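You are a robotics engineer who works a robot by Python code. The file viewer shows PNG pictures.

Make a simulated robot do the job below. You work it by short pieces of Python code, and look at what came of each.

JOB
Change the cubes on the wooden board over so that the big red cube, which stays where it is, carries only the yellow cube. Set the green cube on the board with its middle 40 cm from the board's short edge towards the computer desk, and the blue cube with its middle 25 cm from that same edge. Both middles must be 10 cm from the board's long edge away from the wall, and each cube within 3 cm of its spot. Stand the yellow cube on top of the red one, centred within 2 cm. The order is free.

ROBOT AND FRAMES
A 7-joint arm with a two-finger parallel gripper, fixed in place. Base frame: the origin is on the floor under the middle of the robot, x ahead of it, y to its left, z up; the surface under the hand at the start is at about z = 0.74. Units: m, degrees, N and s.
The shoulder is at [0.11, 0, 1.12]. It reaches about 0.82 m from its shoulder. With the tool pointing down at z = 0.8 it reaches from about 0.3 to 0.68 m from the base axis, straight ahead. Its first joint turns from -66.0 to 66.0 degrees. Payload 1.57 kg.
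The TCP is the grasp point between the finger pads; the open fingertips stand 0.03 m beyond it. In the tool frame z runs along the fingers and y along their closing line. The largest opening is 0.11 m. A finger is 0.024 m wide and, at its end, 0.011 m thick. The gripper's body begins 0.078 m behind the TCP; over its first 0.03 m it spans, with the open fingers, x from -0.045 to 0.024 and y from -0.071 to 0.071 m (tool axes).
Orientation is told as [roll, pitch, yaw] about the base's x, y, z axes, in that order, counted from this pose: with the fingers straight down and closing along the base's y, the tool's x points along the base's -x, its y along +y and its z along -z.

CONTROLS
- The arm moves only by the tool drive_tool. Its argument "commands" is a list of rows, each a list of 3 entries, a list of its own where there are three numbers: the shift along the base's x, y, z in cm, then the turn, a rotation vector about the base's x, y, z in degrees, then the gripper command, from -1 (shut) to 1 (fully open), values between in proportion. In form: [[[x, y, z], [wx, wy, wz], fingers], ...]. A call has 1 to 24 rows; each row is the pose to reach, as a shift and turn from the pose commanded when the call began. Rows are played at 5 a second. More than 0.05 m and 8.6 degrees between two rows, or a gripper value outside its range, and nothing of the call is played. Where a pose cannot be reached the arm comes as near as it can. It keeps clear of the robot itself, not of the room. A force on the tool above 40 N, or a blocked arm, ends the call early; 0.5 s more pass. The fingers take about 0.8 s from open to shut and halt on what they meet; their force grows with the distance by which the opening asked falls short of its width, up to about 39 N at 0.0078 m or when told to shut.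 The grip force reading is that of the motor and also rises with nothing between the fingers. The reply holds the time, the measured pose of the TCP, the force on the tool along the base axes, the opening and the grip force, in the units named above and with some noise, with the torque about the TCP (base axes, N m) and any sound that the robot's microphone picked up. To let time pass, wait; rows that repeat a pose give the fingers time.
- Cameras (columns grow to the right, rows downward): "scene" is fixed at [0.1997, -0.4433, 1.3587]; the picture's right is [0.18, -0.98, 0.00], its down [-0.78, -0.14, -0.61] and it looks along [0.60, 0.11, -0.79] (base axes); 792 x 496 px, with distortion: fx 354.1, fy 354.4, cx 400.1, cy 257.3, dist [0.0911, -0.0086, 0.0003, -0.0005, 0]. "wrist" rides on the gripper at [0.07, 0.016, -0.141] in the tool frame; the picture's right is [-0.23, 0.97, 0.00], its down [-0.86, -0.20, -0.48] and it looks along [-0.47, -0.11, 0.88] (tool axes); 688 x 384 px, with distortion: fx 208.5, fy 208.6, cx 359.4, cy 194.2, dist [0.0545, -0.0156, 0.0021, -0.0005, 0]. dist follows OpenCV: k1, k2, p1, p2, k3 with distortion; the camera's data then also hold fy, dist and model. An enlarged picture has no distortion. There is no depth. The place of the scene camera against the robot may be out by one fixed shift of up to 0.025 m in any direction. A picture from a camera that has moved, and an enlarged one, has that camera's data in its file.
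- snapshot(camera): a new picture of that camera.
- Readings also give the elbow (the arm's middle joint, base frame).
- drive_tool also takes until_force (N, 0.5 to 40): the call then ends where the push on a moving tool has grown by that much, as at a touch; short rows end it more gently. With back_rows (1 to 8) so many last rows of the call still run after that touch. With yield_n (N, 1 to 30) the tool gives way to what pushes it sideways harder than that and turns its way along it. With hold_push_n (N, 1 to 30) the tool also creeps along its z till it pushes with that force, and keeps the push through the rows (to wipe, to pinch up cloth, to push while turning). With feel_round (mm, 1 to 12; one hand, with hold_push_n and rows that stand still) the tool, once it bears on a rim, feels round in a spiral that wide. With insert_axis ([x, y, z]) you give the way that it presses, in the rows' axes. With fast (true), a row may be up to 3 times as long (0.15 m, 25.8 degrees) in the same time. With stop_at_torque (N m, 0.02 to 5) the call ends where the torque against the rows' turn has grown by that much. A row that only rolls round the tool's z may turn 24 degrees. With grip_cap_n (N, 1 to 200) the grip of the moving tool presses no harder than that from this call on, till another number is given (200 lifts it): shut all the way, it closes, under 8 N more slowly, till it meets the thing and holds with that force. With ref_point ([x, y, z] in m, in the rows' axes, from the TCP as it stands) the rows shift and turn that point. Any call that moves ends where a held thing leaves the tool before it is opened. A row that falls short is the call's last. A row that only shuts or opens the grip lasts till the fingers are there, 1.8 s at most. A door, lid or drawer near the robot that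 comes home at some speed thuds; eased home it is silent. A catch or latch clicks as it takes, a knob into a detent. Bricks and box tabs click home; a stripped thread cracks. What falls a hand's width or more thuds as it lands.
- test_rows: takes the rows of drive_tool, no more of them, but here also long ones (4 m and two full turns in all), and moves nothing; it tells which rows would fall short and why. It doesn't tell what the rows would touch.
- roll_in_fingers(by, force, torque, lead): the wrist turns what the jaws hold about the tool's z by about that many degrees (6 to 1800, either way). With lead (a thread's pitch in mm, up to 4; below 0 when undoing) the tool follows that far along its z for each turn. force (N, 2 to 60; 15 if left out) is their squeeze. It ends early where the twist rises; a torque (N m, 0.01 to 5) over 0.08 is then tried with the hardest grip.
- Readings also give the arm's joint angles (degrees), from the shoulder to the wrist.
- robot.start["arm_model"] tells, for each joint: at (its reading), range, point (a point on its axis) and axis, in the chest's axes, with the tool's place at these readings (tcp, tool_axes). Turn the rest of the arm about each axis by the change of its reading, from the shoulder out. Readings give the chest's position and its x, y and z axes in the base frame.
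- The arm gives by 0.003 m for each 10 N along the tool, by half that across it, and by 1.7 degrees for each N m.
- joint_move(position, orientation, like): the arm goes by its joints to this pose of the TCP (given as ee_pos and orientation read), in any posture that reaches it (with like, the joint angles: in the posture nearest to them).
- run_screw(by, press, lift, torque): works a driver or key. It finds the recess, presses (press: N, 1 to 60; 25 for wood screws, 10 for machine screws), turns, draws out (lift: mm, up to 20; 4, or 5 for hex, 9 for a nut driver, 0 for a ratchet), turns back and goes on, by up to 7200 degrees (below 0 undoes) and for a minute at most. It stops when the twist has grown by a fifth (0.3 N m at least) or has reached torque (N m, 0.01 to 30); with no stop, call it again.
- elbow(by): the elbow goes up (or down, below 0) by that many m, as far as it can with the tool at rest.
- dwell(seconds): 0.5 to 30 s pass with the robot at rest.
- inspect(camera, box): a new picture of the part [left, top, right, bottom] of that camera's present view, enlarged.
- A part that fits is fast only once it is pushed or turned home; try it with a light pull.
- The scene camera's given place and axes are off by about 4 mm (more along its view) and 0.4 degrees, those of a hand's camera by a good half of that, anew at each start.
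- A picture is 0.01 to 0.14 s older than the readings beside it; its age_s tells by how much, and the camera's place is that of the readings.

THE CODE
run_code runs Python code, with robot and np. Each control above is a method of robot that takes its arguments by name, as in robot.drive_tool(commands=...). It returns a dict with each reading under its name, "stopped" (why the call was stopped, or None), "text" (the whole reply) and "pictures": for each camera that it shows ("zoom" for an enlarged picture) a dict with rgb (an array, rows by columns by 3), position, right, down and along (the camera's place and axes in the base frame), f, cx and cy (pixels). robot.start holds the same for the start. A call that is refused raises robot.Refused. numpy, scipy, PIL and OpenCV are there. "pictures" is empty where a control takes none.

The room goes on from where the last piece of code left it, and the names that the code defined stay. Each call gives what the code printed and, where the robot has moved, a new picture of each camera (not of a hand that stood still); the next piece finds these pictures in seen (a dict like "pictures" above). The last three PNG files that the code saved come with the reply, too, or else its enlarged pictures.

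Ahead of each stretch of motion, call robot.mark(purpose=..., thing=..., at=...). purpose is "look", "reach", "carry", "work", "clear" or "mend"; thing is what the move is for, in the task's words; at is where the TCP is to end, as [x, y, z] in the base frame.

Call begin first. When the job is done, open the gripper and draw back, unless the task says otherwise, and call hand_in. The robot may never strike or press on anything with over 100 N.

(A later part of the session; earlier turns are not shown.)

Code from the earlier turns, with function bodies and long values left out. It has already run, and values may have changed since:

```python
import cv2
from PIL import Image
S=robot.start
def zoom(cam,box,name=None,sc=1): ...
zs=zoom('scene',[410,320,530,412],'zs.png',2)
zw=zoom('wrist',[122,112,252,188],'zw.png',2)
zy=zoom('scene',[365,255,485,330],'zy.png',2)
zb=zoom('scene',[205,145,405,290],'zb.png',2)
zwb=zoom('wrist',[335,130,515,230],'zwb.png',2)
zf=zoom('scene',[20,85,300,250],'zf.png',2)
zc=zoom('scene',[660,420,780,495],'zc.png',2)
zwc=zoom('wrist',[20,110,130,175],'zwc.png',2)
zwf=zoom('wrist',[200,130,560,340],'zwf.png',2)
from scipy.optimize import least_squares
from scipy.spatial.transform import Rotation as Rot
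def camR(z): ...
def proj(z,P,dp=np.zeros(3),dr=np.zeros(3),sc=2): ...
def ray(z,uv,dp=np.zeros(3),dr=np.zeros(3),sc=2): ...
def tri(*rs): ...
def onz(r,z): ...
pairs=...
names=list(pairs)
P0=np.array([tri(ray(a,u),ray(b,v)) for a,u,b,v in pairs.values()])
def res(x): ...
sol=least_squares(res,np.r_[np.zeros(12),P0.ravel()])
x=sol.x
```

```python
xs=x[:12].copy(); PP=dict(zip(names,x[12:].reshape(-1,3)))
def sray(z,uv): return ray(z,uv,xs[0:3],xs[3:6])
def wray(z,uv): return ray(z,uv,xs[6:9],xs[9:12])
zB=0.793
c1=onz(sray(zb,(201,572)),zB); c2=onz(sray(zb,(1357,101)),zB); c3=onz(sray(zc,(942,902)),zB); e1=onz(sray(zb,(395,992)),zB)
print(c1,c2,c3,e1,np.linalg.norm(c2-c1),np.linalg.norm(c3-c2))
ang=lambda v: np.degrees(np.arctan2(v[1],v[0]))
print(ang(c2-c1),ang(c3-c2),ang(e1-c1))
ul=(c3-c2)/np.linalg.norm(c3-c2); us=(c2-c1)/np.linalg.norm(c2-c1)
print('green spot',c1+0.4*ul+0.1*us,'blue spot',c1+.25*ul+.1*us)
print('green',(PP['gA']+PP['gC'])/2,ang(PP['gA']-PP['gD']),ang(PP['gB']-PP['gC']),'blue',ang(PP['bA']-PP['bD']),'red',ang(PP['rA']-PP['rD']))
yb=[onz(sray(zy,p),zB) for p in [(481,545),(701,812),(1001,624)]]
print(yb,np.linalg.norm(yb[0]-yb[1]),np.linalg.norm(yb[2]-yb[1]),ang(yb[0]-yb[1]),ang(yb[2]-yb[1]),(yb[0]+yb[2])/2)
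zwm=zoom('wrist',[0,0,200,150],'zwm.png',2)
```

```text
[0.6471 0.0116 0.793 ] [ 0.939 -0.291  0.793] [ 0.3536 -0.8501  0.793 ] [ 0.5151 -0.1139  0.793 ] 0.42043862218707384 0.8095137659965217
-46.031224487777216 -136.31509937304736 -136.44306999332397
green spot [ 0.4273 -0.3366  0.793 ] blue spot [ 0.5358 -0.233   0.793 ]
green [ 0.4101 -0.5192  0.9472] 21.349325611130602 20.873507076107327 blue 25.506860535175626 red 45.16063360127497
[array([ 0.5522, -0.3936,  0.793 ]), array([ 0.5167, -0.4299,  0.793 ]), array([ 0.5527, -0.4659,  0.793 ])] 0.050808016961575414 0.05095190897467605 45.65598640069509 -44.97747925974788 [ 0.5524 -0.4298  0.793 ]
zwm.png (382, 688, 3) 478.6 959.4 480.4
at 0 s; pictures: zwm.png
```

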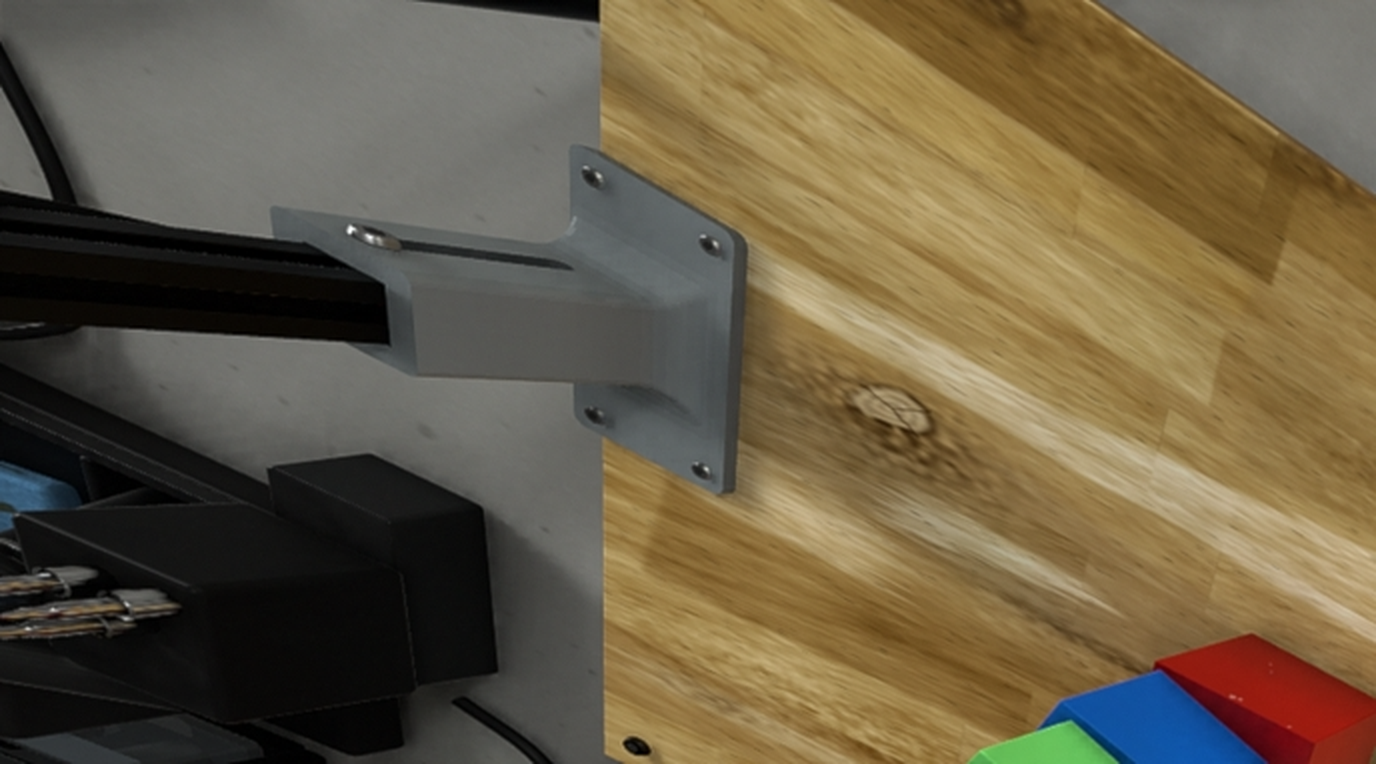

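```python
from scipy.spatial.transform import Slerp
R0=np.diag([-1.,1,-1])
def ori(yaw,tilt): return Rot.from_euler('z',yaw,degrees=True)*Rot.from_euler('y',-tilt,degrees=True)
def tz(r): return r.apply([0,0,-1.])
cmd={'p':np.array(S['ee_pos']),'r':Rot.from_euler('xyz',S['orientation'],degrees=True),'g':1.0}
def row(p,r,g): return [list(map(float,(np.array(p)-cmd['p'])*100)),list(map(float,(r*cmd['r'].inv()).as_rotvec(degrees=True))),float(g)]
for nm,p,yaw in [('green',[0.408,-0.514,0.947],-69),('green up',[0.408,-0.514,1.0],-69),('blue',[0.412,-0.519,0.895],-64.5),('yellow',[0.55,-0.428,0.83],-45),('yellow up',[0.53,-0.43,0.93],-45),('onred',[0.418,-0.506,0.895],-45)]:
    for t in (0,10,15,20):
        print(nm,t,robot.test_rows(commands=[row(p,ori(yaw,t),1)])['text'])
```

```text
green 0 would fall short: row 1 (row 1: the arm is stretched; short by 0.019 m and 4.0 degrees; no clear posture reaches the last pose from here; it does with the tool turned by [-6.0, -14.0, 0.0] degrees about the base axes)
green 10 every row is in reach
green 15 every row is in reach
green 20 every row is in reach
green up 0 would fall short: row 1 (row 1: the arm is stretched; short by 0.031 m and 6.0 degrees; no clear posture reaches the last pose from here; it does with the tool turned by [-14.0, -5.0, 0.0] degrees about the base axes)
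green up 10 every row is in reach
green up 15 every row is in reach
green up 20 every row is in reach
blue 0 would fall short: row 1 (row 1: the arm is stretched; short by 0.021 m and 3.0 degrees; no clear posture reaches the last pose from here; it does with the tool turned by [-14.0, -6.0, 0.0] degrees about the base axes)
blue 10 every row is in reach
blue 15 every row is in reach
blue 20 every row is in reach
yellow 0 would fall short: row 1 (row 1: the arm is stretched; short by 0.044 m and 5.0 degrees; no clear posture reaches the last pose from here; it does with the tool turned by [0.0, -30.0, 0.0] degrees about the base axes)
yellow 10 every row is in reach
yellow 15 every row is in reach
yellow 20 every row is in reach
yellow up 0 would fall short: row 1 (row 1: the arm is stretched; short by 0.026 m and 4.0 degrees; no clear posture reaches the last pose from here; it does with the tool turned by [-11.0, -11.0, 0.0] degrees about the base axes)
yellow up 10 every row is in reach
yellow up 15 every row is in reach
yellow up 20 every row is in reach
onred 0 would fall short: row 1 (row 1: the arm is stretched; short by 0.01 m and 1.0 degrees; another posture of the arm reaches the last pose)
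onred 10 every row is in reach
onred 15 every row is in reach
onred 20 every row is in reach
at 0 s; pictures: scene, wrist
```

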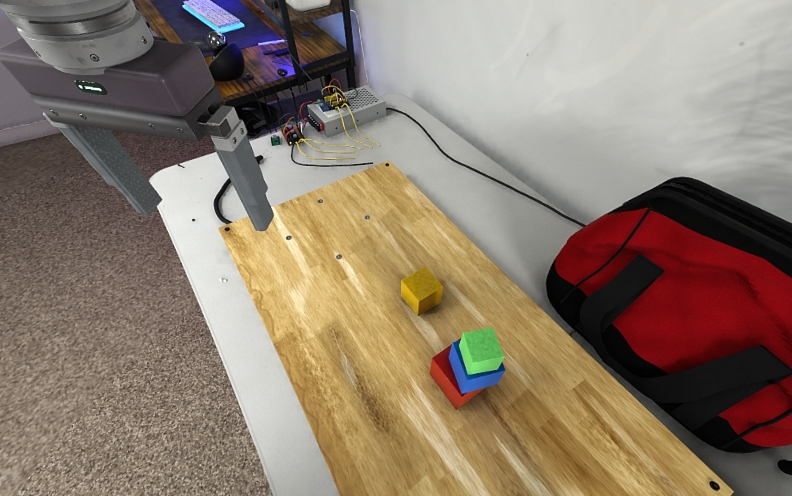

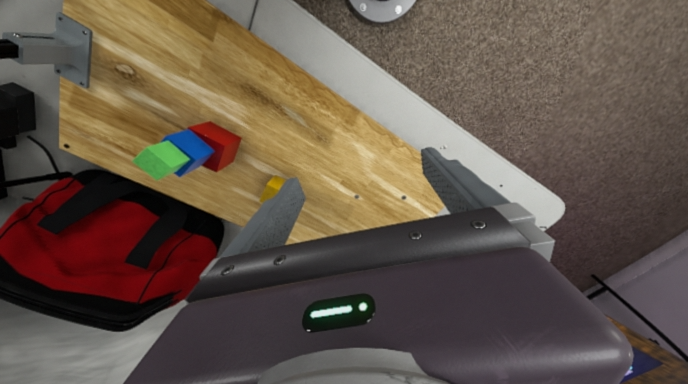

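```python
from math import comb
TILT=16
def gcmd(w): return float(np.clip(2*w/0.11-1,-1,1))
def plan(ctrl,r1=None,g1=None,vmax=0.04,nmin=3,rwin=(0,1),gwin=(0,1)):
    # Bezier from the commanded pose through the control points, eased at both ends
    C=np.array([cmd['p']]+[np.array(c,float) for c in ctrl]); k=len(C)-1
    r1=cmd['r'] if r1 is None else r1; g1=cmd['g'] if g1 is None else g1
    t=np.linspace(0,1,400); B=sum(comb(k,i)*((1-t)**(k-i)*t**i)[:,None]*C[i] for i in range(k+1))
    L=np.r_[0,np.cumsum(np.linalg.norm(np.diff(B,axis=0),axis=1))]
    sl=Slerp([0,1],Rot.concatenate([cmd['r'],r1]))
    win=lambda s,w: float(np.clip((s-w[0])/(w[1]-w[0]),0,1))
    for n in range(nmin,25):
        u=np.arange(1,n+1)/n; s=(1-np.cos(np.pi*u))/2
        W=[(np.array([np.interp(a*L[-1],L,B[:,j]) for j in range(3)]),sl(win(a,rwin)),cmd['g']+(g1-cmd['g'])*win(a,gwin)) for a in s]
        A=[(cmd['p'],cmd['r'],0)]+W
        if max(np.linalg.norm(b[0]-a[0]) for a,b in zip(A,W))<=vmax and max(np.degrees((b[1]*a[1].inv()).magnitude()) for a,b in zip(A,W))<=8.3: return W
    raise Exception('too long')
def go(W,**kw):
    rows=[row(*w) for w in W]
    t=robot.test_rows(commands=rows)['text']
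    if 'every row is in reach' not in t: raise Exception(t)
    r=robot.drive_tool(commands=rows,**kw)
    if r['stopped']:
        cmd.update(p=np.array(r['ee_pos']),r=Rot.from_euler('xyz',r['orientation'],degrees=True))
    else: cmd.update(p=W[-1][0].copy(),r=W[-1][1],g=W[-1][2])
    print(r['text']); print('cmd',cmd['p'],cmd['r'].as_euler('xyz',degrees=True))
    return r
rg=ori(-69,TILT)
gp=np.array([0.410,-0.519,0.930])-0.018*tz(rg)
pre=gp-0.075*tz(rg)
robot.mark(purpose='reach',thing='green cube',at=list(map(float,pre)))
r=go(plan([pre-0.06*tz(rg),pre],rg,gcmd(0.08),rwin=(0,0.95)))
```

```text
time_s: 3.5
ee_pos: [0.401, -0.4962, 1.0195]
orientation: [0.1, -16.0, -68.8]
contact_force: [0.7, 0.0, -0.7]
moment: [0.0, -0.04, 0.01]
opening: 0.0798
grip_force: 0.1
joint angles: [46.0, 52.1, -16.8, 60.5, 11.7, 53.5, 8.4]
elbow: [0.3014, -0.2093, 1.3063]
joints allow a turn about the tool's z of: [180.0, -200.0]
chest position: [0.1114, -0.0001, 1.1202]
chest axes: [[1.0, 0.0, 0.0], [0.0, 1.0, 0.0], [0.0, 0.0, 1.0]]
cmd [ 0.4008 -0.4951  1.0194] [  0. -16. -69.]
at 3 s; pictures: scene, wrist
```

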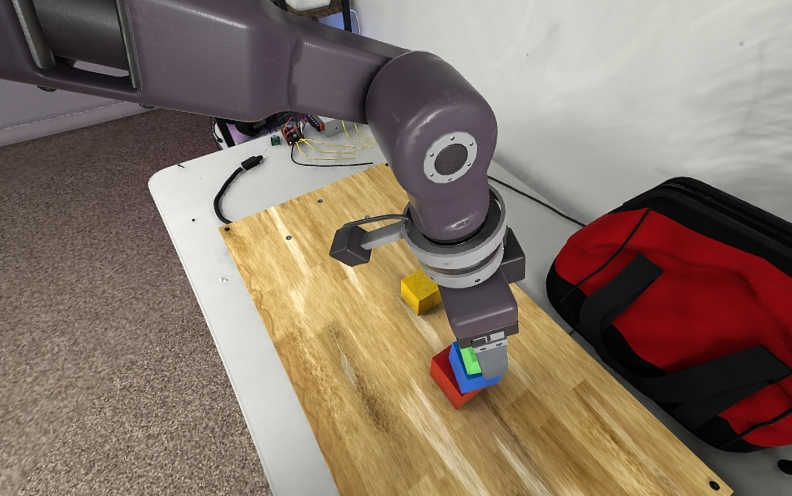

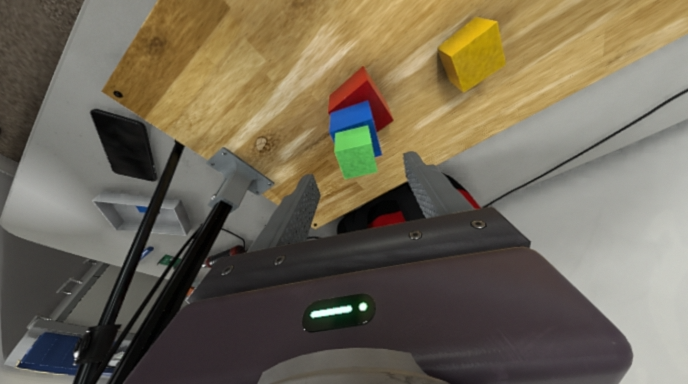

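```python
w2=zoom('wrist',[300,58,420,186],'w2.png',2)
w2y=zoom('wrist',[420,8,520,100],'w2y.png',2)
w2c=zoom('wrist',[85,70,335,240],'w2c.png',2)
print(w2['position'],w2y['position'],w2c['position'])
```

```text
w2.png (382, 688, 3) 633.4 342.1 407.1
w2y.png (382, 688, 3) 893.1 -116.5 775.1
w2c.png (382, 688, 3) 474.6 669.5 278.5
[ 0.3792 -0.3913  1.1343] [ 0.3792 -0.3913  1.1343] [ 0.3792 -0.3913  1.1343]
at 3 s; pictures: w2.png, w2y.png, w2c.png
```

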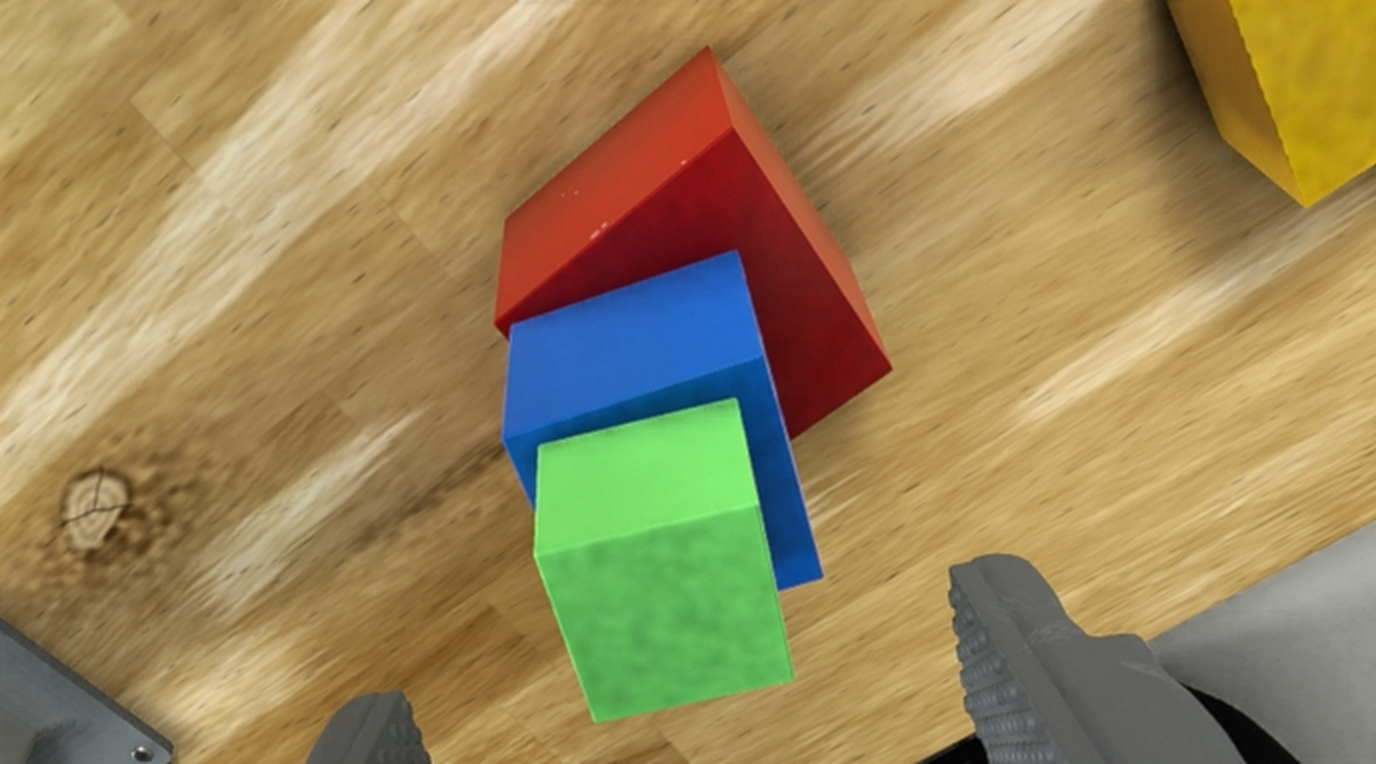

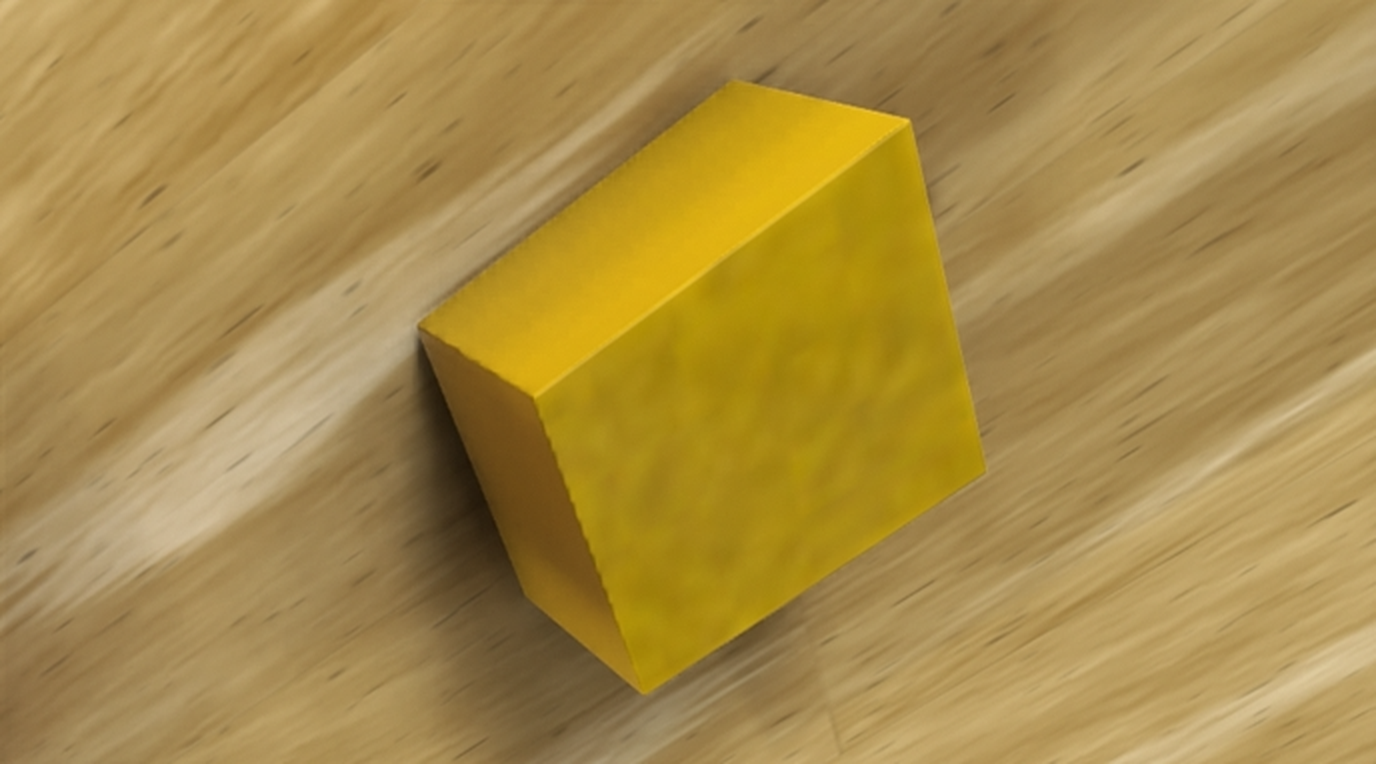

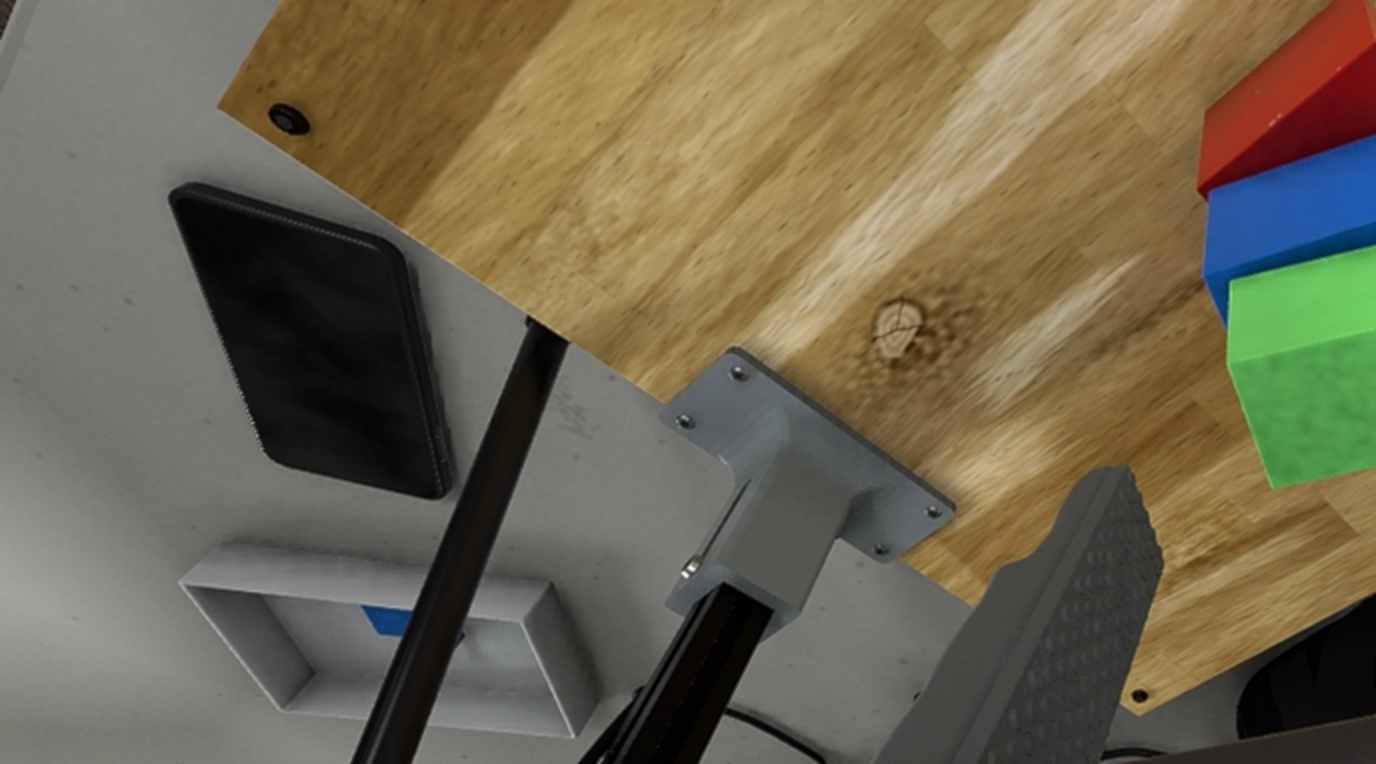

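```python
obs={n:[('s',a,u),('w',b,v)] for n,(a,u,b,v) in pairs.items()}
def add(n,c,z,u): obs.setdefault(n,[]).append((c,z,u))
for n,u in {'rA':(732,127),'rA_':(709,45),'rD':(495,323),'rD_':(505,219),'bA_':(738,250),'bA':(764,355),'bD_':(511,325),'bD':(502,440),'gA_':(737,398),'gA':(758,503),'gD_':(538,445),'gD':(534,556),'gC':(595,723),'gB':(794,680),'rB':(893,370),'bB':(823,577)}.items(): add(n,'w',w2,u)
add('rB','w',zw,(961,609)); add('bB','w',zw,(609,657))
for n,u,v in [('yA',(482,337),(910,120)),('yA_',(481,545),(733,80)),('yD',(714,612),(536,398)),('yD_',(701,812),(418,326)),('yC',(1034,419),(645,695)),('yC_',(1001,624),(525,595)),('yB',(793,156),(986,470))]:
    add(n,'s',zy,u); add(n,'w',w2y,v)
add('corner','w',w2c,(1139,716)); add('sh','w',w2c,(1139,697))
for n,u,v in [('p1',(591,177),(684,421)),('p2',(709,244),(737,373)),('p3',(701,470),(933,512)),('p4',(594,415),(881,550))]:
    add(n,'w',zwm,u); add(n,'w',w2c,v)
def bundle():
    global xs,PP
    names=list(obs)
    P0=np.array([tri(*[(sray if c=='s' else wray)(z,u) for c,z,u in obs[n]]) for n in names])
    def res(x):
        P=dict(zip(names,x[12:].reshape(-1,3))); r=[]
        for n in names:
            w=0.3 if n[0]=='f' else 1
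            for c,z,u in obs[n]:
                o=0 if c=='s' else 6
                r+=list(w*(proj(z,P[n],x[o:o+3],x[o+3:o+6])-u)/2)
        zz=np.array([P[n][2] for n in ['rA_','rD_','yA_','yD_','yC_','s1','s2','corner']]); r+=list((zz-zz.mean())/0.001)
        r+=list(x[0:3]/0.013)+list(x[3:6]/np.radians(0.4))+list(x[6:9]/0.0025)+list(x[9:12]/np.radians(0.25))
        return np.array(r)
    sol=least_squares(res,np.r_[xs,P0.ravel()]); x=sol.x; xs=x[:12].copy(); PP=dict(zip(names,x[12:].reshape(-1,3)))
    print(sol.cost,camR(zs).T@x[:3],np.degrees(x[3:6]),x[6:9],np.degrees(x[9:12]))
bundle()
for n,p in PP.items(): print(n,p)
for c in 'gbry': print(c,np.linalg.norm(PP[c+'A']-PP[c+'D']),np.linalg.norm(PP[c+'A']-PP[c+'B']),(PP[c+'B']+PP[c+'D'])/2,ang(PP[c+'A']-PP[c+'D'])-90,ang(PP[c+'B']-PP[c+'A']))
```

```text
10.244679759009331 [ 0.015 -0.008 -0.009] [ 0.2689  0.0206 -0.1238] [-0.0005 -0.0025 -0.0022] [ 0.0265  0.0763 -0.0524]
rA [ 0.416  -0.4596  0.8625]
rD [ 0.3716 -0.5043  0.8622]
rA_ [ 0.4158 -0.4598  0.7992]
rD_ [ 0.3714 -0.5043  0.7992]
bA [ 0.4206 -0.4823  0.9137]
bA_ [ 0.4207 -0.4822  0.8634]
bD [ 0.3752 -0.5039  0.9135]
bD_ [ 0.3751 -0.5039  0.8633]
gA [ 0.417  -0.4906  0.9519]
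gA_ [ 0.4172 -0.4909  0.9139]
gD [ 0.3821 -0.5042  0.9518]
gD_ [ 0.3819 -0.5044  0.9142]
gC [ 0.3955 -0.5393  0.9515]
gB [ 0.4307 -0.526   0.9514]
s1 [ 0.6412 -0.141   0.7994]
s2 [ 0.6121 -0.2549  0.7995]
nut [0.7008 0.1246 0.7372]
corner [ 0.3503 -0.8418  0.7989]
sh [ 0.3509 -0.821   0.8029]
h1 [ 0.4161 -0.1607  1.1961]
h2 [ 0.416  -0.1817  1.1963]
h3 [ 0.416  -0.2323  1.1964]
h4 [ 0.4159 -0.2531  1.1965]
led [ 0.4147 -0.2005  1.2203]
f1 [ 0.4279 -0.151   1.079 ]
f2 [ 0.45   -0.1514  1.0792]
rB [ 0.4608 -0.5047  0.8611]
bB [ 0.4422 -0.5279  0.913 ]
yA [ 0.5471 -0.3913  0.8487]
yA_ [ 0.5463 -0.3914  0.7991]
yD [ 0.5104 -0.4269  0.8516]
yD_ [ 0.5111 -0.4272  0.7994]
yC [ 0.5463 -0.4623  0.8503]
yC_ [ 0.5465 -0.4626  0.7992]
yB [ 0.582  -0.4266  0.8497]
p1 [ 0.1705 -0.648   0.8056]
p2 [ 0.197  -0.6225  0.8051]
p3 [ 0.2593 -0.6912  0.8025]
p4 [ 0.2324 -0.7178  0.8021]
g 0.03749081422824672 0.03789763009655151 [ 0.4064 -0.5151  0.9516] -68.7904882001694 -68.80817558998216
b 0.05025673657437998 0.050424429691820045 [ 0.4087 -0.5159  0.9132] -64.59539448966437 -64.5784321036698
r 0.06298870457688366 0.06359435716067366 [ 0.4162 -0.5045  0.8616] -44.83289750246874 -45.13607962705856
y 0.05119485679864131 0.0496680900037497 [ 0.5462 -0.4267  0.8507] -45.913098663222314 -45.34225834778634
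at 3 s; pictures: none, as the robot has not moved
```

```python
zB=0.7992
c1=onz(sray(zb,(201,572)),zB); c2=onz(sray(zb,(1357,101)),zB); c3=PP['corner']; c4=onz(wray(w2c,(217,106)),zB)
print(c1,c2,c3,c4,[np.linalg.norm(a-b) for a,b in [(c1,c2),(c2,c3),(c3,c4),(c4,c1)]],ang(c2-c1),ang(c4-c1))
ul=(c4-c1)/np.linalg.norm(c4-c1); us=np.cross([0,0,1],ul)
spotG=c1+0.4*ul+0.1*us; spotB=c1+.25*ul+.1*us; print(spotG,spotB)
Gc=np.array([0.4064,-0.5151,0.933]); rg=ori(-68.8,TILT); dG=0.021
gp=Gc-dG*tz(rg)
robot.mark(purpose='reach',thing='green cube',at=list(map(float,gp)))
W=plan([gp],rg,None,vmax=0.022)
W.append((gp,rg,-1.0))
r=go(W,grip_cap_n=20)
```

```text
[0.64   0.0077 0.7992] [ 0.9266 -0.2908  0.7992] [ 0.3503 -0.8418  0.7989] [ 0.0649 -0.5415  0.7992] [np.float64(0.4138764850485383), np.float64(0.7973056134490322), np.float64(0.4143623577974609), np.float64(0.7952197428631327)] -46.17020466103837 -136.31832149398795
[ 0.4197 -0.3408  0.7992] [ 0.5282 -0.2372  0.7992]
time_s: 7.3
ee_pos: [0.4045, -0.5103, 0.9531]
orientation: [0.0, -16.0, -68.8]
contact_force: [1.1, -0.5, -0.2]
moment: [-0.02, -0.02, -0.01]
opening: 0.0374
grip_force: 19.2
joint angles: [47.4, 59.6, -15.5, 59.5, 12.7, 46.8, 7.7]
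elbow: [0.3112, -0.2272, 1.2674]
joints allow a turn about the tool's z of: [180.0, -200.0]
chest position: [0.1114, -0.0001, 1.1202]
chest axes: [[1.0, 0.0, 0.0], [0.0, 1.0, 0.0], [0.0, 0.0, 1.0]]
cmd [ 0.4043 -0.5097  0.9532] [ -0.  -16.  -68.8]
at 7 s; pictures: scene, wrist
```

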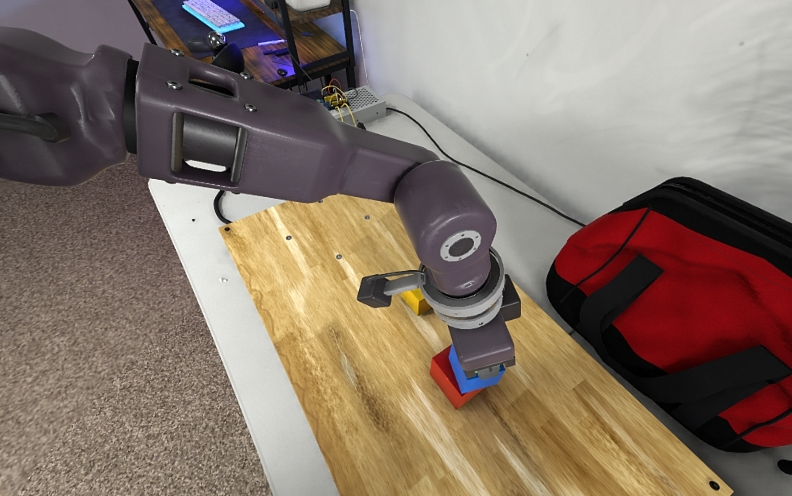

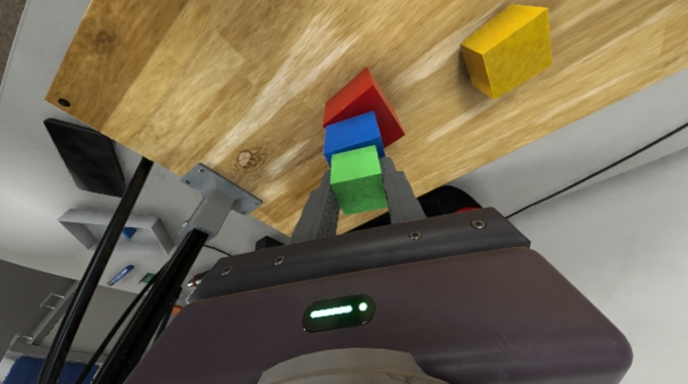

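```python
Z=np.array([0,0,1.])
rp=ori(-46.3,TILT)
tp=spotG+Z*(Gc[2]-0.9137)-dG*tz(rp)
W=plan([cmd['p']+0.09*Z,tp+0.19*Z,tp+0.007*Z],rp,None,vmax=0.035,rwin=(0.1,0.85))
robot.mark(purpose='carry',thing='green cube',at=list(map(float,tp)))
r=go(W)
if not r['stopped']:
    r=go([(cmd['p']-Z*0.002*i,rp,-1.0) for i in range(1,8)],until_force=3)
```

```text
time_s: 10.6
ee_pos: [0.4173, -0.3357, 0.8458]
orientation: [-0.1, -16.1, -46.3]
contact_force: [-0.3, -1.4, -0.6]
moment: [0.01, -0.01, -0.05]
opening: 0.0374
grip_force: 19.4
joint angles: [38.7, 54.5, -4.0, 104.8, 18.4, 4.9, -12.3]
elbow: [0.3359, -0.1831, 1.2963]
joints allow a turn about the tool's z of: [230.0, -260.0]
chest position: [0.1114, -0.0001, 1.1202]
chest axes: [[1.0, 0.0, 0.0], [0.0, 1.0, 0.0], [0.0, 0.0, 1.0]]
cmd [ 0.4157 -0.3367  0.8457] [  0.  -16.  -46.3]
time_s: 12.3
ee_pos: [0.4164, -0.3369, 0.838]
orientation: [-0.1, -16.1, -46.3]
contact_force: [0.3, -0.1, 0.2]
moment: [0.03, -0.02, -0.04]
opening: 0.0374
grip_force: 19.1
joint angles: [38.9, 55.5, -3.6, 104.6, 18.4, 4.1, -12.4]
elbow: [0.337, -0.1826, 1.2902]
joints allow a turn about the tool's z of: [230.0, -260.0]
chest position: [0.1114, -0.0001, 1.1202]
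chest axes: [[1.0, 0.0, 0.0], [0.0, 1.0, 0.0], [0.0, 0.0, 1.0]]
stopped in row 6: the force on the tool changed by as much as was asked; the commanded pose now lies on the row's line, as far along as the tool got
cmd [ 0.4164 -0.3369  0.838 ] [ -0.1 -16.1 -46.3]
at 12 s; pictures: scene, wrist
```

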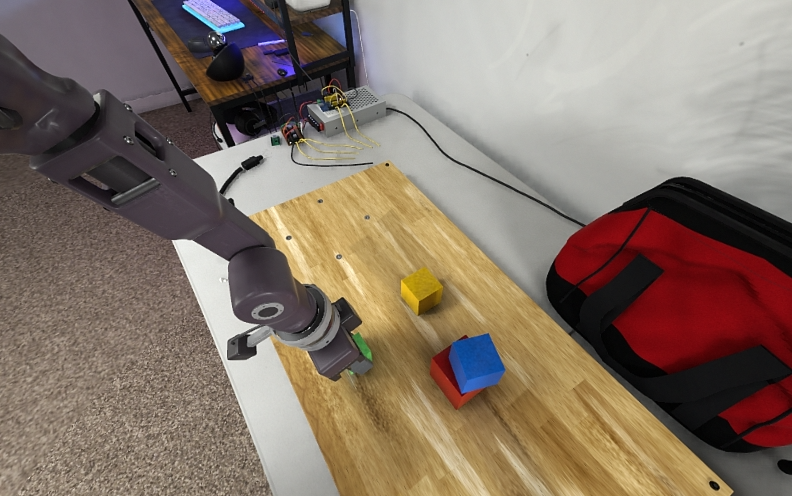

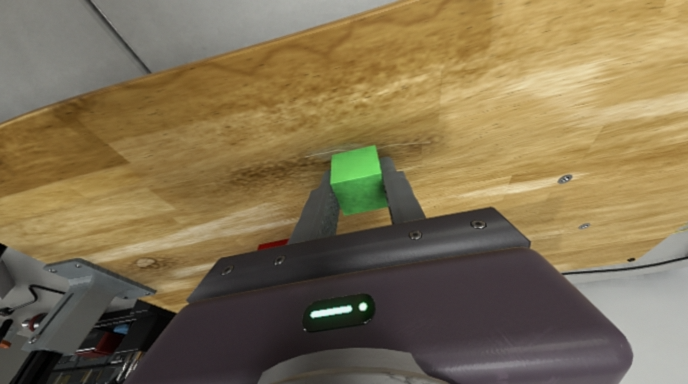

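```python
def overlay(z,c,pts,name):
    im=np.array(Image.fromarray(z['rgb']).resize((z['rgb'].shape[1]*2,z['rgb'].shape[0]*2),Image.LANCZOS)); o=0 if c=='s' else 6
    for p in pts:
        u=proj(z,p,xs[o:o+3],xs[o+3:o+6]); cv2.drawMarker(im,(int(round(u[0])),int(round(u[1]))),(255,0,255),cv2.MARKER_CROSS,16,2)
    Image.fromarray(im).save(name)
z=zoom('scene',[410,320,530,412])
overlay(z,'s',[PP[n] for n in ['bA','bB','bD','bA_','bD_','rA','rD','rA_','rD_']],'chk.png')
Bc=np.array([0.4087,-0.5159,0.888]); rb=ori(-64.6,TILT); dB=0.016
bp=Bc-dB*tz(rb)
W=plan([cmd['p']+0.2*Z,bp-0.17*tz(rb),bp],rb,None,vmax=0.04,rwin=(0.15,0.75))
for w in W: print(w[0],w[0]+0.032*tz(w[1]),w[1].as_euler('xyz',degrees=True))
```

```text
None (498, 792, 3) 1954.9 15.5 -340.9
[ 0.4164 -0.3369  0.8425] [ 0.4225 -0.3434  0.8117] [ -0.1 -16.1 -46.3]
[ 0.4163 -0.3373  0.8557] [ 0.4224 -0.3437  0.825 ] [ -0.1 -16.1 -46.3]
[ 0.416  -0.3387  0.877 ] [ 0.4221 -0.3452  0.8463] [ -0.1 -16.1 -46.3]
[ 0.4152 -0.3427  0.9051] [ 0.4211 -0.3493  0.8743] [ -0.0927 -16.0946 -47.467 ]
[ 0.4134 -0.3512  0.9379] [ 0.4191 -0.3581  0.9071] [ -0.075  -16.0806 -50.3591]
[ 0.4104 -0.3672  0.972 ] [ 0.4157 -0.3743  0.9412] [ -0.0563 -16.0639 -53.5827]
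[ 0.406  -0.3943  1.0004] [ 0.4108 -0.4017  0.9696] [ -0.0376 -16.0454 -56.9762]
[ 0.4015 -0.4321  1.0085] [ 0.4059 -0.4398  0.9778] [ -0.0201 -16.0258 -60.3693]
[ 0.3998 -0.4653  0.9915] [ 0.4038 -0.4732  0.9608] [ -0.0046 -16.0063 -63.592 ]
[ 0.4008 -0.4867  0.9653] [ 0.4046 -0.4947  0.9346] [ -0.  -16.  -64.6]
[ 0.4028 -0.4996  0.9402] [ 0.4066 -0.5076  0.9094] [ -0.  -16.  -64.6]
[ 0.4048 -0.507   0.9203] [ 0.4086 -0.515   0.8895] [ -0.  -16.  -64.6]
[ 0.4063 -0.5108  0.9077] [ 0.4101 -0.5187  0.8769] [ -0.  -16.  -64.6]
[ 0.4068 -0.5119  0.9034] [ 0.4106 -0.5199  0.8726] [ -0.  -16.  -64.6]
at 12 s; pictures: chk.png
```

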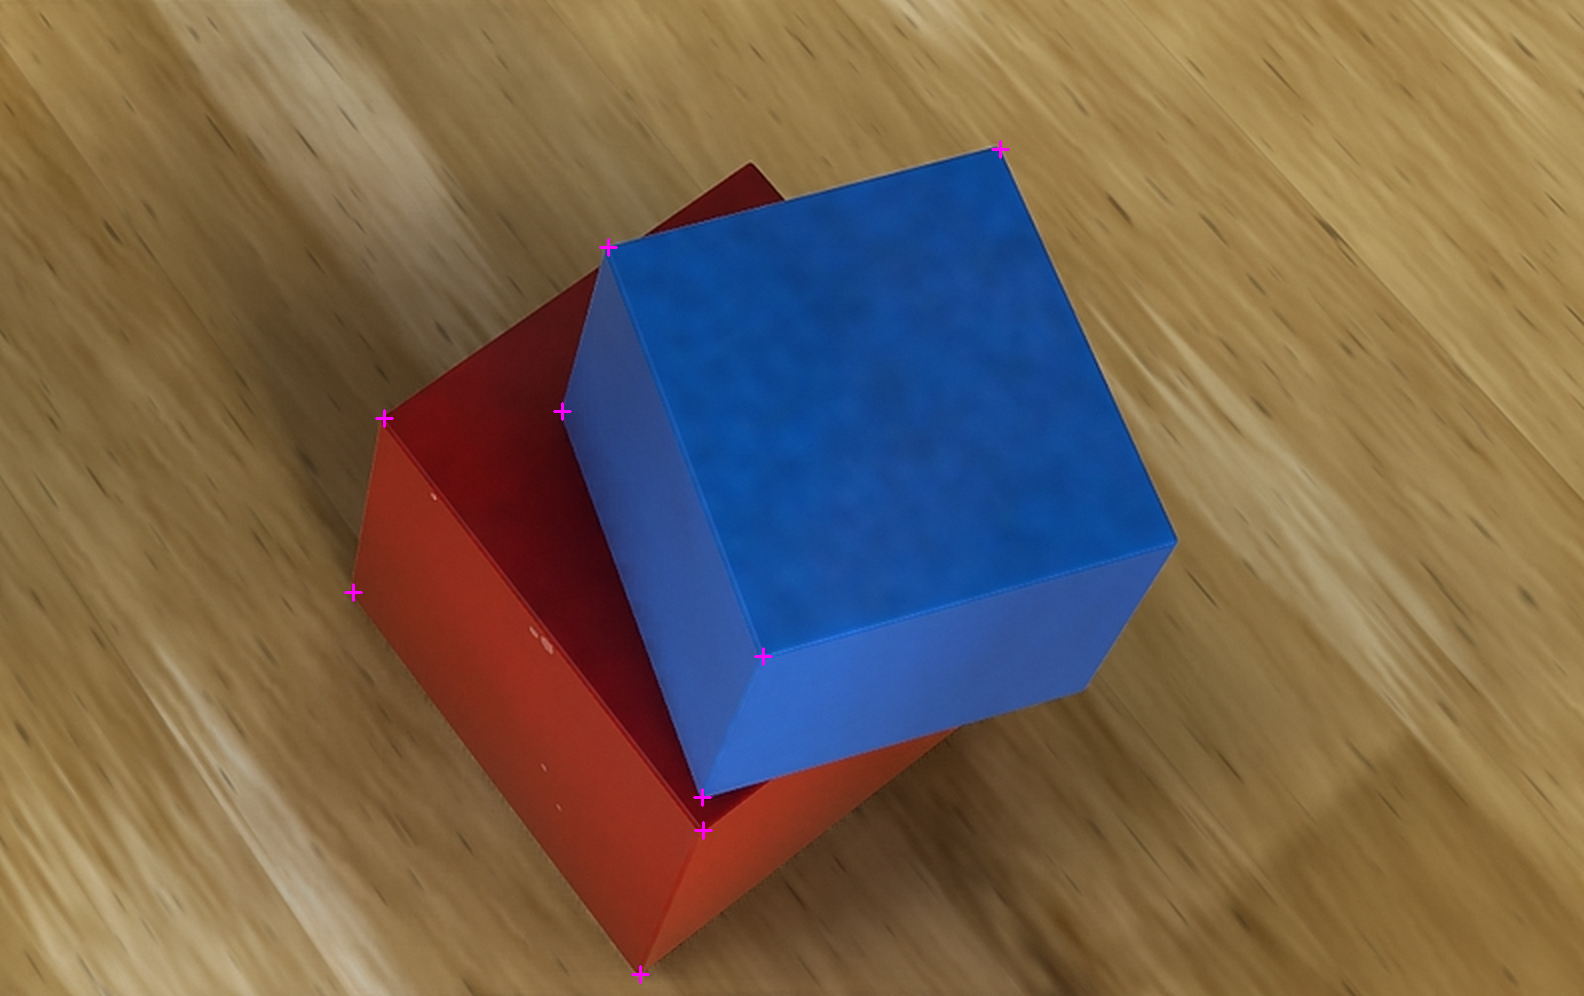

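```python
robot.mark(purpose='clear',thing='green cube',at=list(map(float,cmd['p'])))
r=go([(cmd['p'].copy(),cmd['r'],gcmd(0.065))])
robot.mark(purpose='reach',thing='blue cube',at=list(map(float,bp)))
W=plan([cmd['p']+0.16*Z,bp-0.14*tz(rb),bp],rb,gcmd(0.09),vmax=0.035,rwin=(0.2,0.75),gwin=(0,0.4))
r=go(W)
```

```text
time_s: 13.0
ee_pos: [0.4164, -0.3368, 0.838]
orientation: [-0.1, -16.1, -46.3]
contact_force: [1.1, 0.5, -0.6]
mean force: [-0.09, -0.1, 0.1]
moment: [0.02, -0.02, -0.02]
opening: 0.0655
grip_force: 0.1
joint angles: [38.9, 55.5, -3.6, 104.6, 18.4, 4.1, -12.4]
elbow: [0.337, -0.1826, 1.2902]
joints allow a turn about the tool's z of: [230.0, -260.0]
chest position: [0.1114, -0.0001, 1.1202]
chest axes: [[1.0, 0.0, 0.0], [0.0, 1.0, 0.0], [0.0, 0.0, 1.0]]
cmd [ 0.4164 -0.3369  0.838 ] [ -0.1 -16.1 -46.3]
time_s: 16.3
ee_pos: [0.4065, -0.5131, 0.9055]
orientation: [0.1, -16.0, -64.6]
contact_force: [-0.5, -0.5, -0.3]
moment: [0.02, -0.01, -0.03]
opening: 0.0901
grip_force: 0.0
joint angles: [49.3, 64.2, -12.1, 60.0, 12.1, 41.0, 3.4]
elbow: [0.3135, -0.2401, 1.2439]
joints allow a turn about the tool's z of: [190.0, -200.0]
chest position: [0.1114, -0.0001, 1.1202]
chest axes: [[1.0, 0.0, 0.0], [0.0, 1.0, 0.0], [0.0, 0.0, 1.0]]
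cmd [ 0.4068 -0.5119  0.9034] [ -0.  -16.  -64.6]
at 16 s; pictures: scene, wrist
```

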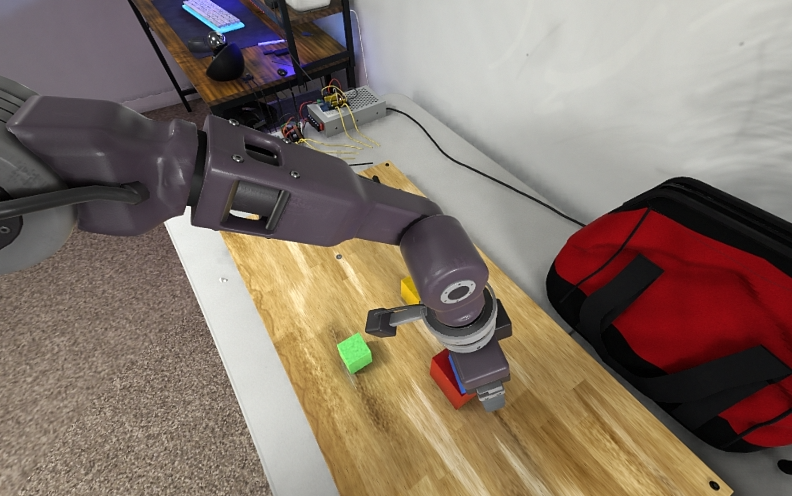

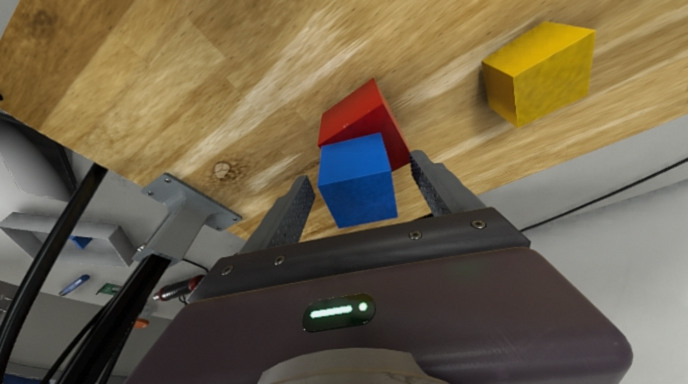

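```python
r=go([(cmd['p'].copy(),cmd['r'],-1.0)])
assert 0.046<r['opening']<0.054
tp=spotB-dB*tz(rp); tp[2]=0.7986+(r['ee_pos'][2]-0.8625)
W=plan([cmd['p']+0.08*Z,tp+0.16*Z,tp+0.007*Z],rp,None,vmax=0.04,rwin=(0.1,0.85))
for w in W: print(w[0])
robot.mark(purpose='carry',thing='blue cube',at=list(map(float,tp)))
r=go(W)
if not r['stopped']:
    r=go([(cmd['p']-Z*0.002*i,rp,-1.0) for i in range(1,8)],until_force=3)
```

```text
time_s: 18.5
ee_pos: [0.4065, -0.5131, 0.9054]
orientation: [0.1, -16.0, -64.6]
contact_force: [-0.3, -0.6, -0.2]
mean force: [-0.13, -0.03, 0.0]
moment: [-0.01, 0.0, 0.02]
opening: 0.0502
grip_force: 17.7
joint angles: [49.3, 64.2, -12.1, 60.0, 12.1, 40.9, 3.4]
elbow: [0.3135, -0.2401, 1.2439]
joints allow a turn about the tool's z of: [190.0, -200.0]
chest position: [0.1114, -0.0001, 1.1202]
chest axes: [[1.0, 0.0, 0.0], [0.0, 1.0, 0.0], [0.0, 0.0, 1.0]]
cmd [ 0.4068 -0.5119  0.9034] [ -0.  -16.  -64.6]
[ 0.4069 -0.5117  0.9071]
[ 0.4081 -0.5088  0.9176]
[ 0.4124 -0.4987  0.9315]
[ 0.4203 -0.4803  0.9446]
[ 0.431  -0.4551  0.9548]
[ 0.4438 -0.425   0.9614]
[ 0.458  -0.3917  0.9639]
[ 0.4727 -0.3571  0.9618]
[ 0.4872 -0.3231  0.9546]
[ 0.5005 -0.292   0.9418]
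[ 0.5115 -0.2662  0.9238]
[ 0.5191 -0.2483  0.9021]
[ 0.5232 -0.2386  0.8805]
[ 0.5248 -0.235   0.8632]
[ 0.5252 -0.2341  0.8522]
[ 0.5252 -0.2341  0.8485]
time_s: 21.7
ee_pos: [0.4659, -0.3734, 0.9655]
orientation: [-0.1, -15.9, -55.9]
contact_force: [-0.3, 0.4, -0.7]
moment: [-0.02, -0.04, -0.01]
opening: 0.0104
grip_force: 0.1
joint angles: [29.8, 46.8, -16.0, 86.6, 13.1, 33.0, 6.4]
elbow: [0.3337, -0.1384, 1.3333]
joints allow a turn about the tool's z of: [200.0, -230.0]
chest position: [0.1114, -0.0001, 1.1202]
chest axes: [[1.0, 0.0, 0.0], [0.0, 1.0, 0.0], [0.0, 0.0, 1.0]]
stopped in row 8: the held thing left the tool; the commanded pose is now the measured one
cmd [ 0.4659 -0.3734  0.9655] [ -0.1 -15.9 -55.9]
at 22 s; pictures: scene, wrist
```

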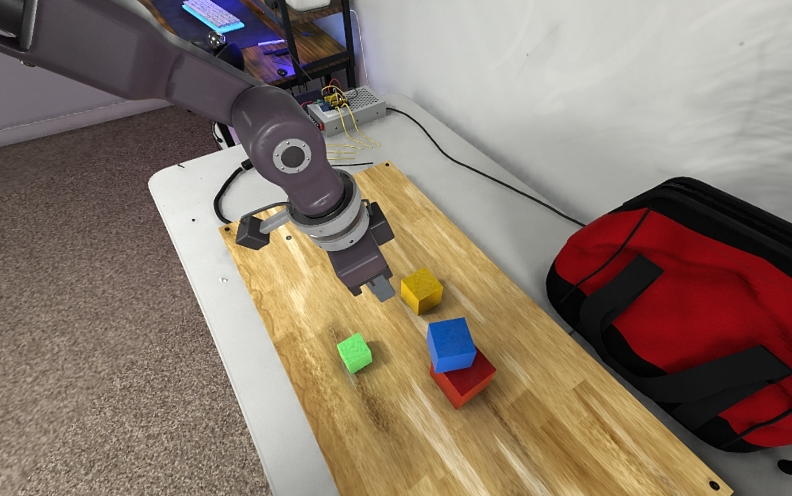

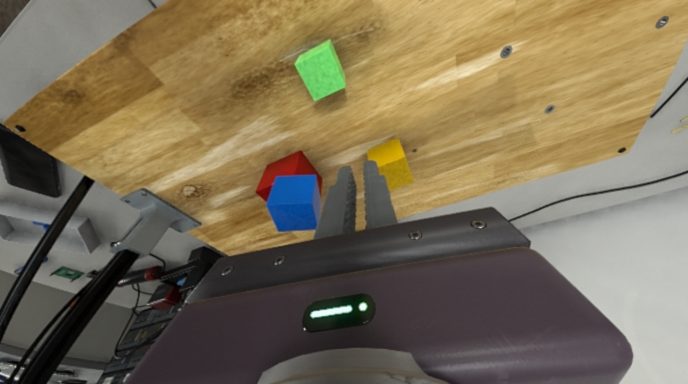

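```python
s3=zoom('scene',[405,310,525,415]); overlay(s3,'s',[PP[n] for n in ['rA','rD','rA_','rD_']],'s3.png')
w3=zoom('wrist',[240,144,340,238]); overlay(w3,'w',[PP[n] for n in ['rA','rD','rA_','rD_','rB']],'w3.png')
```

```text
None (498, 792, 3) 1715.7 85.4 -252.1
None (382, 688, 3) 850.1 622.9 204.3
at 22 s; pictures: s3.png, w3.png
```

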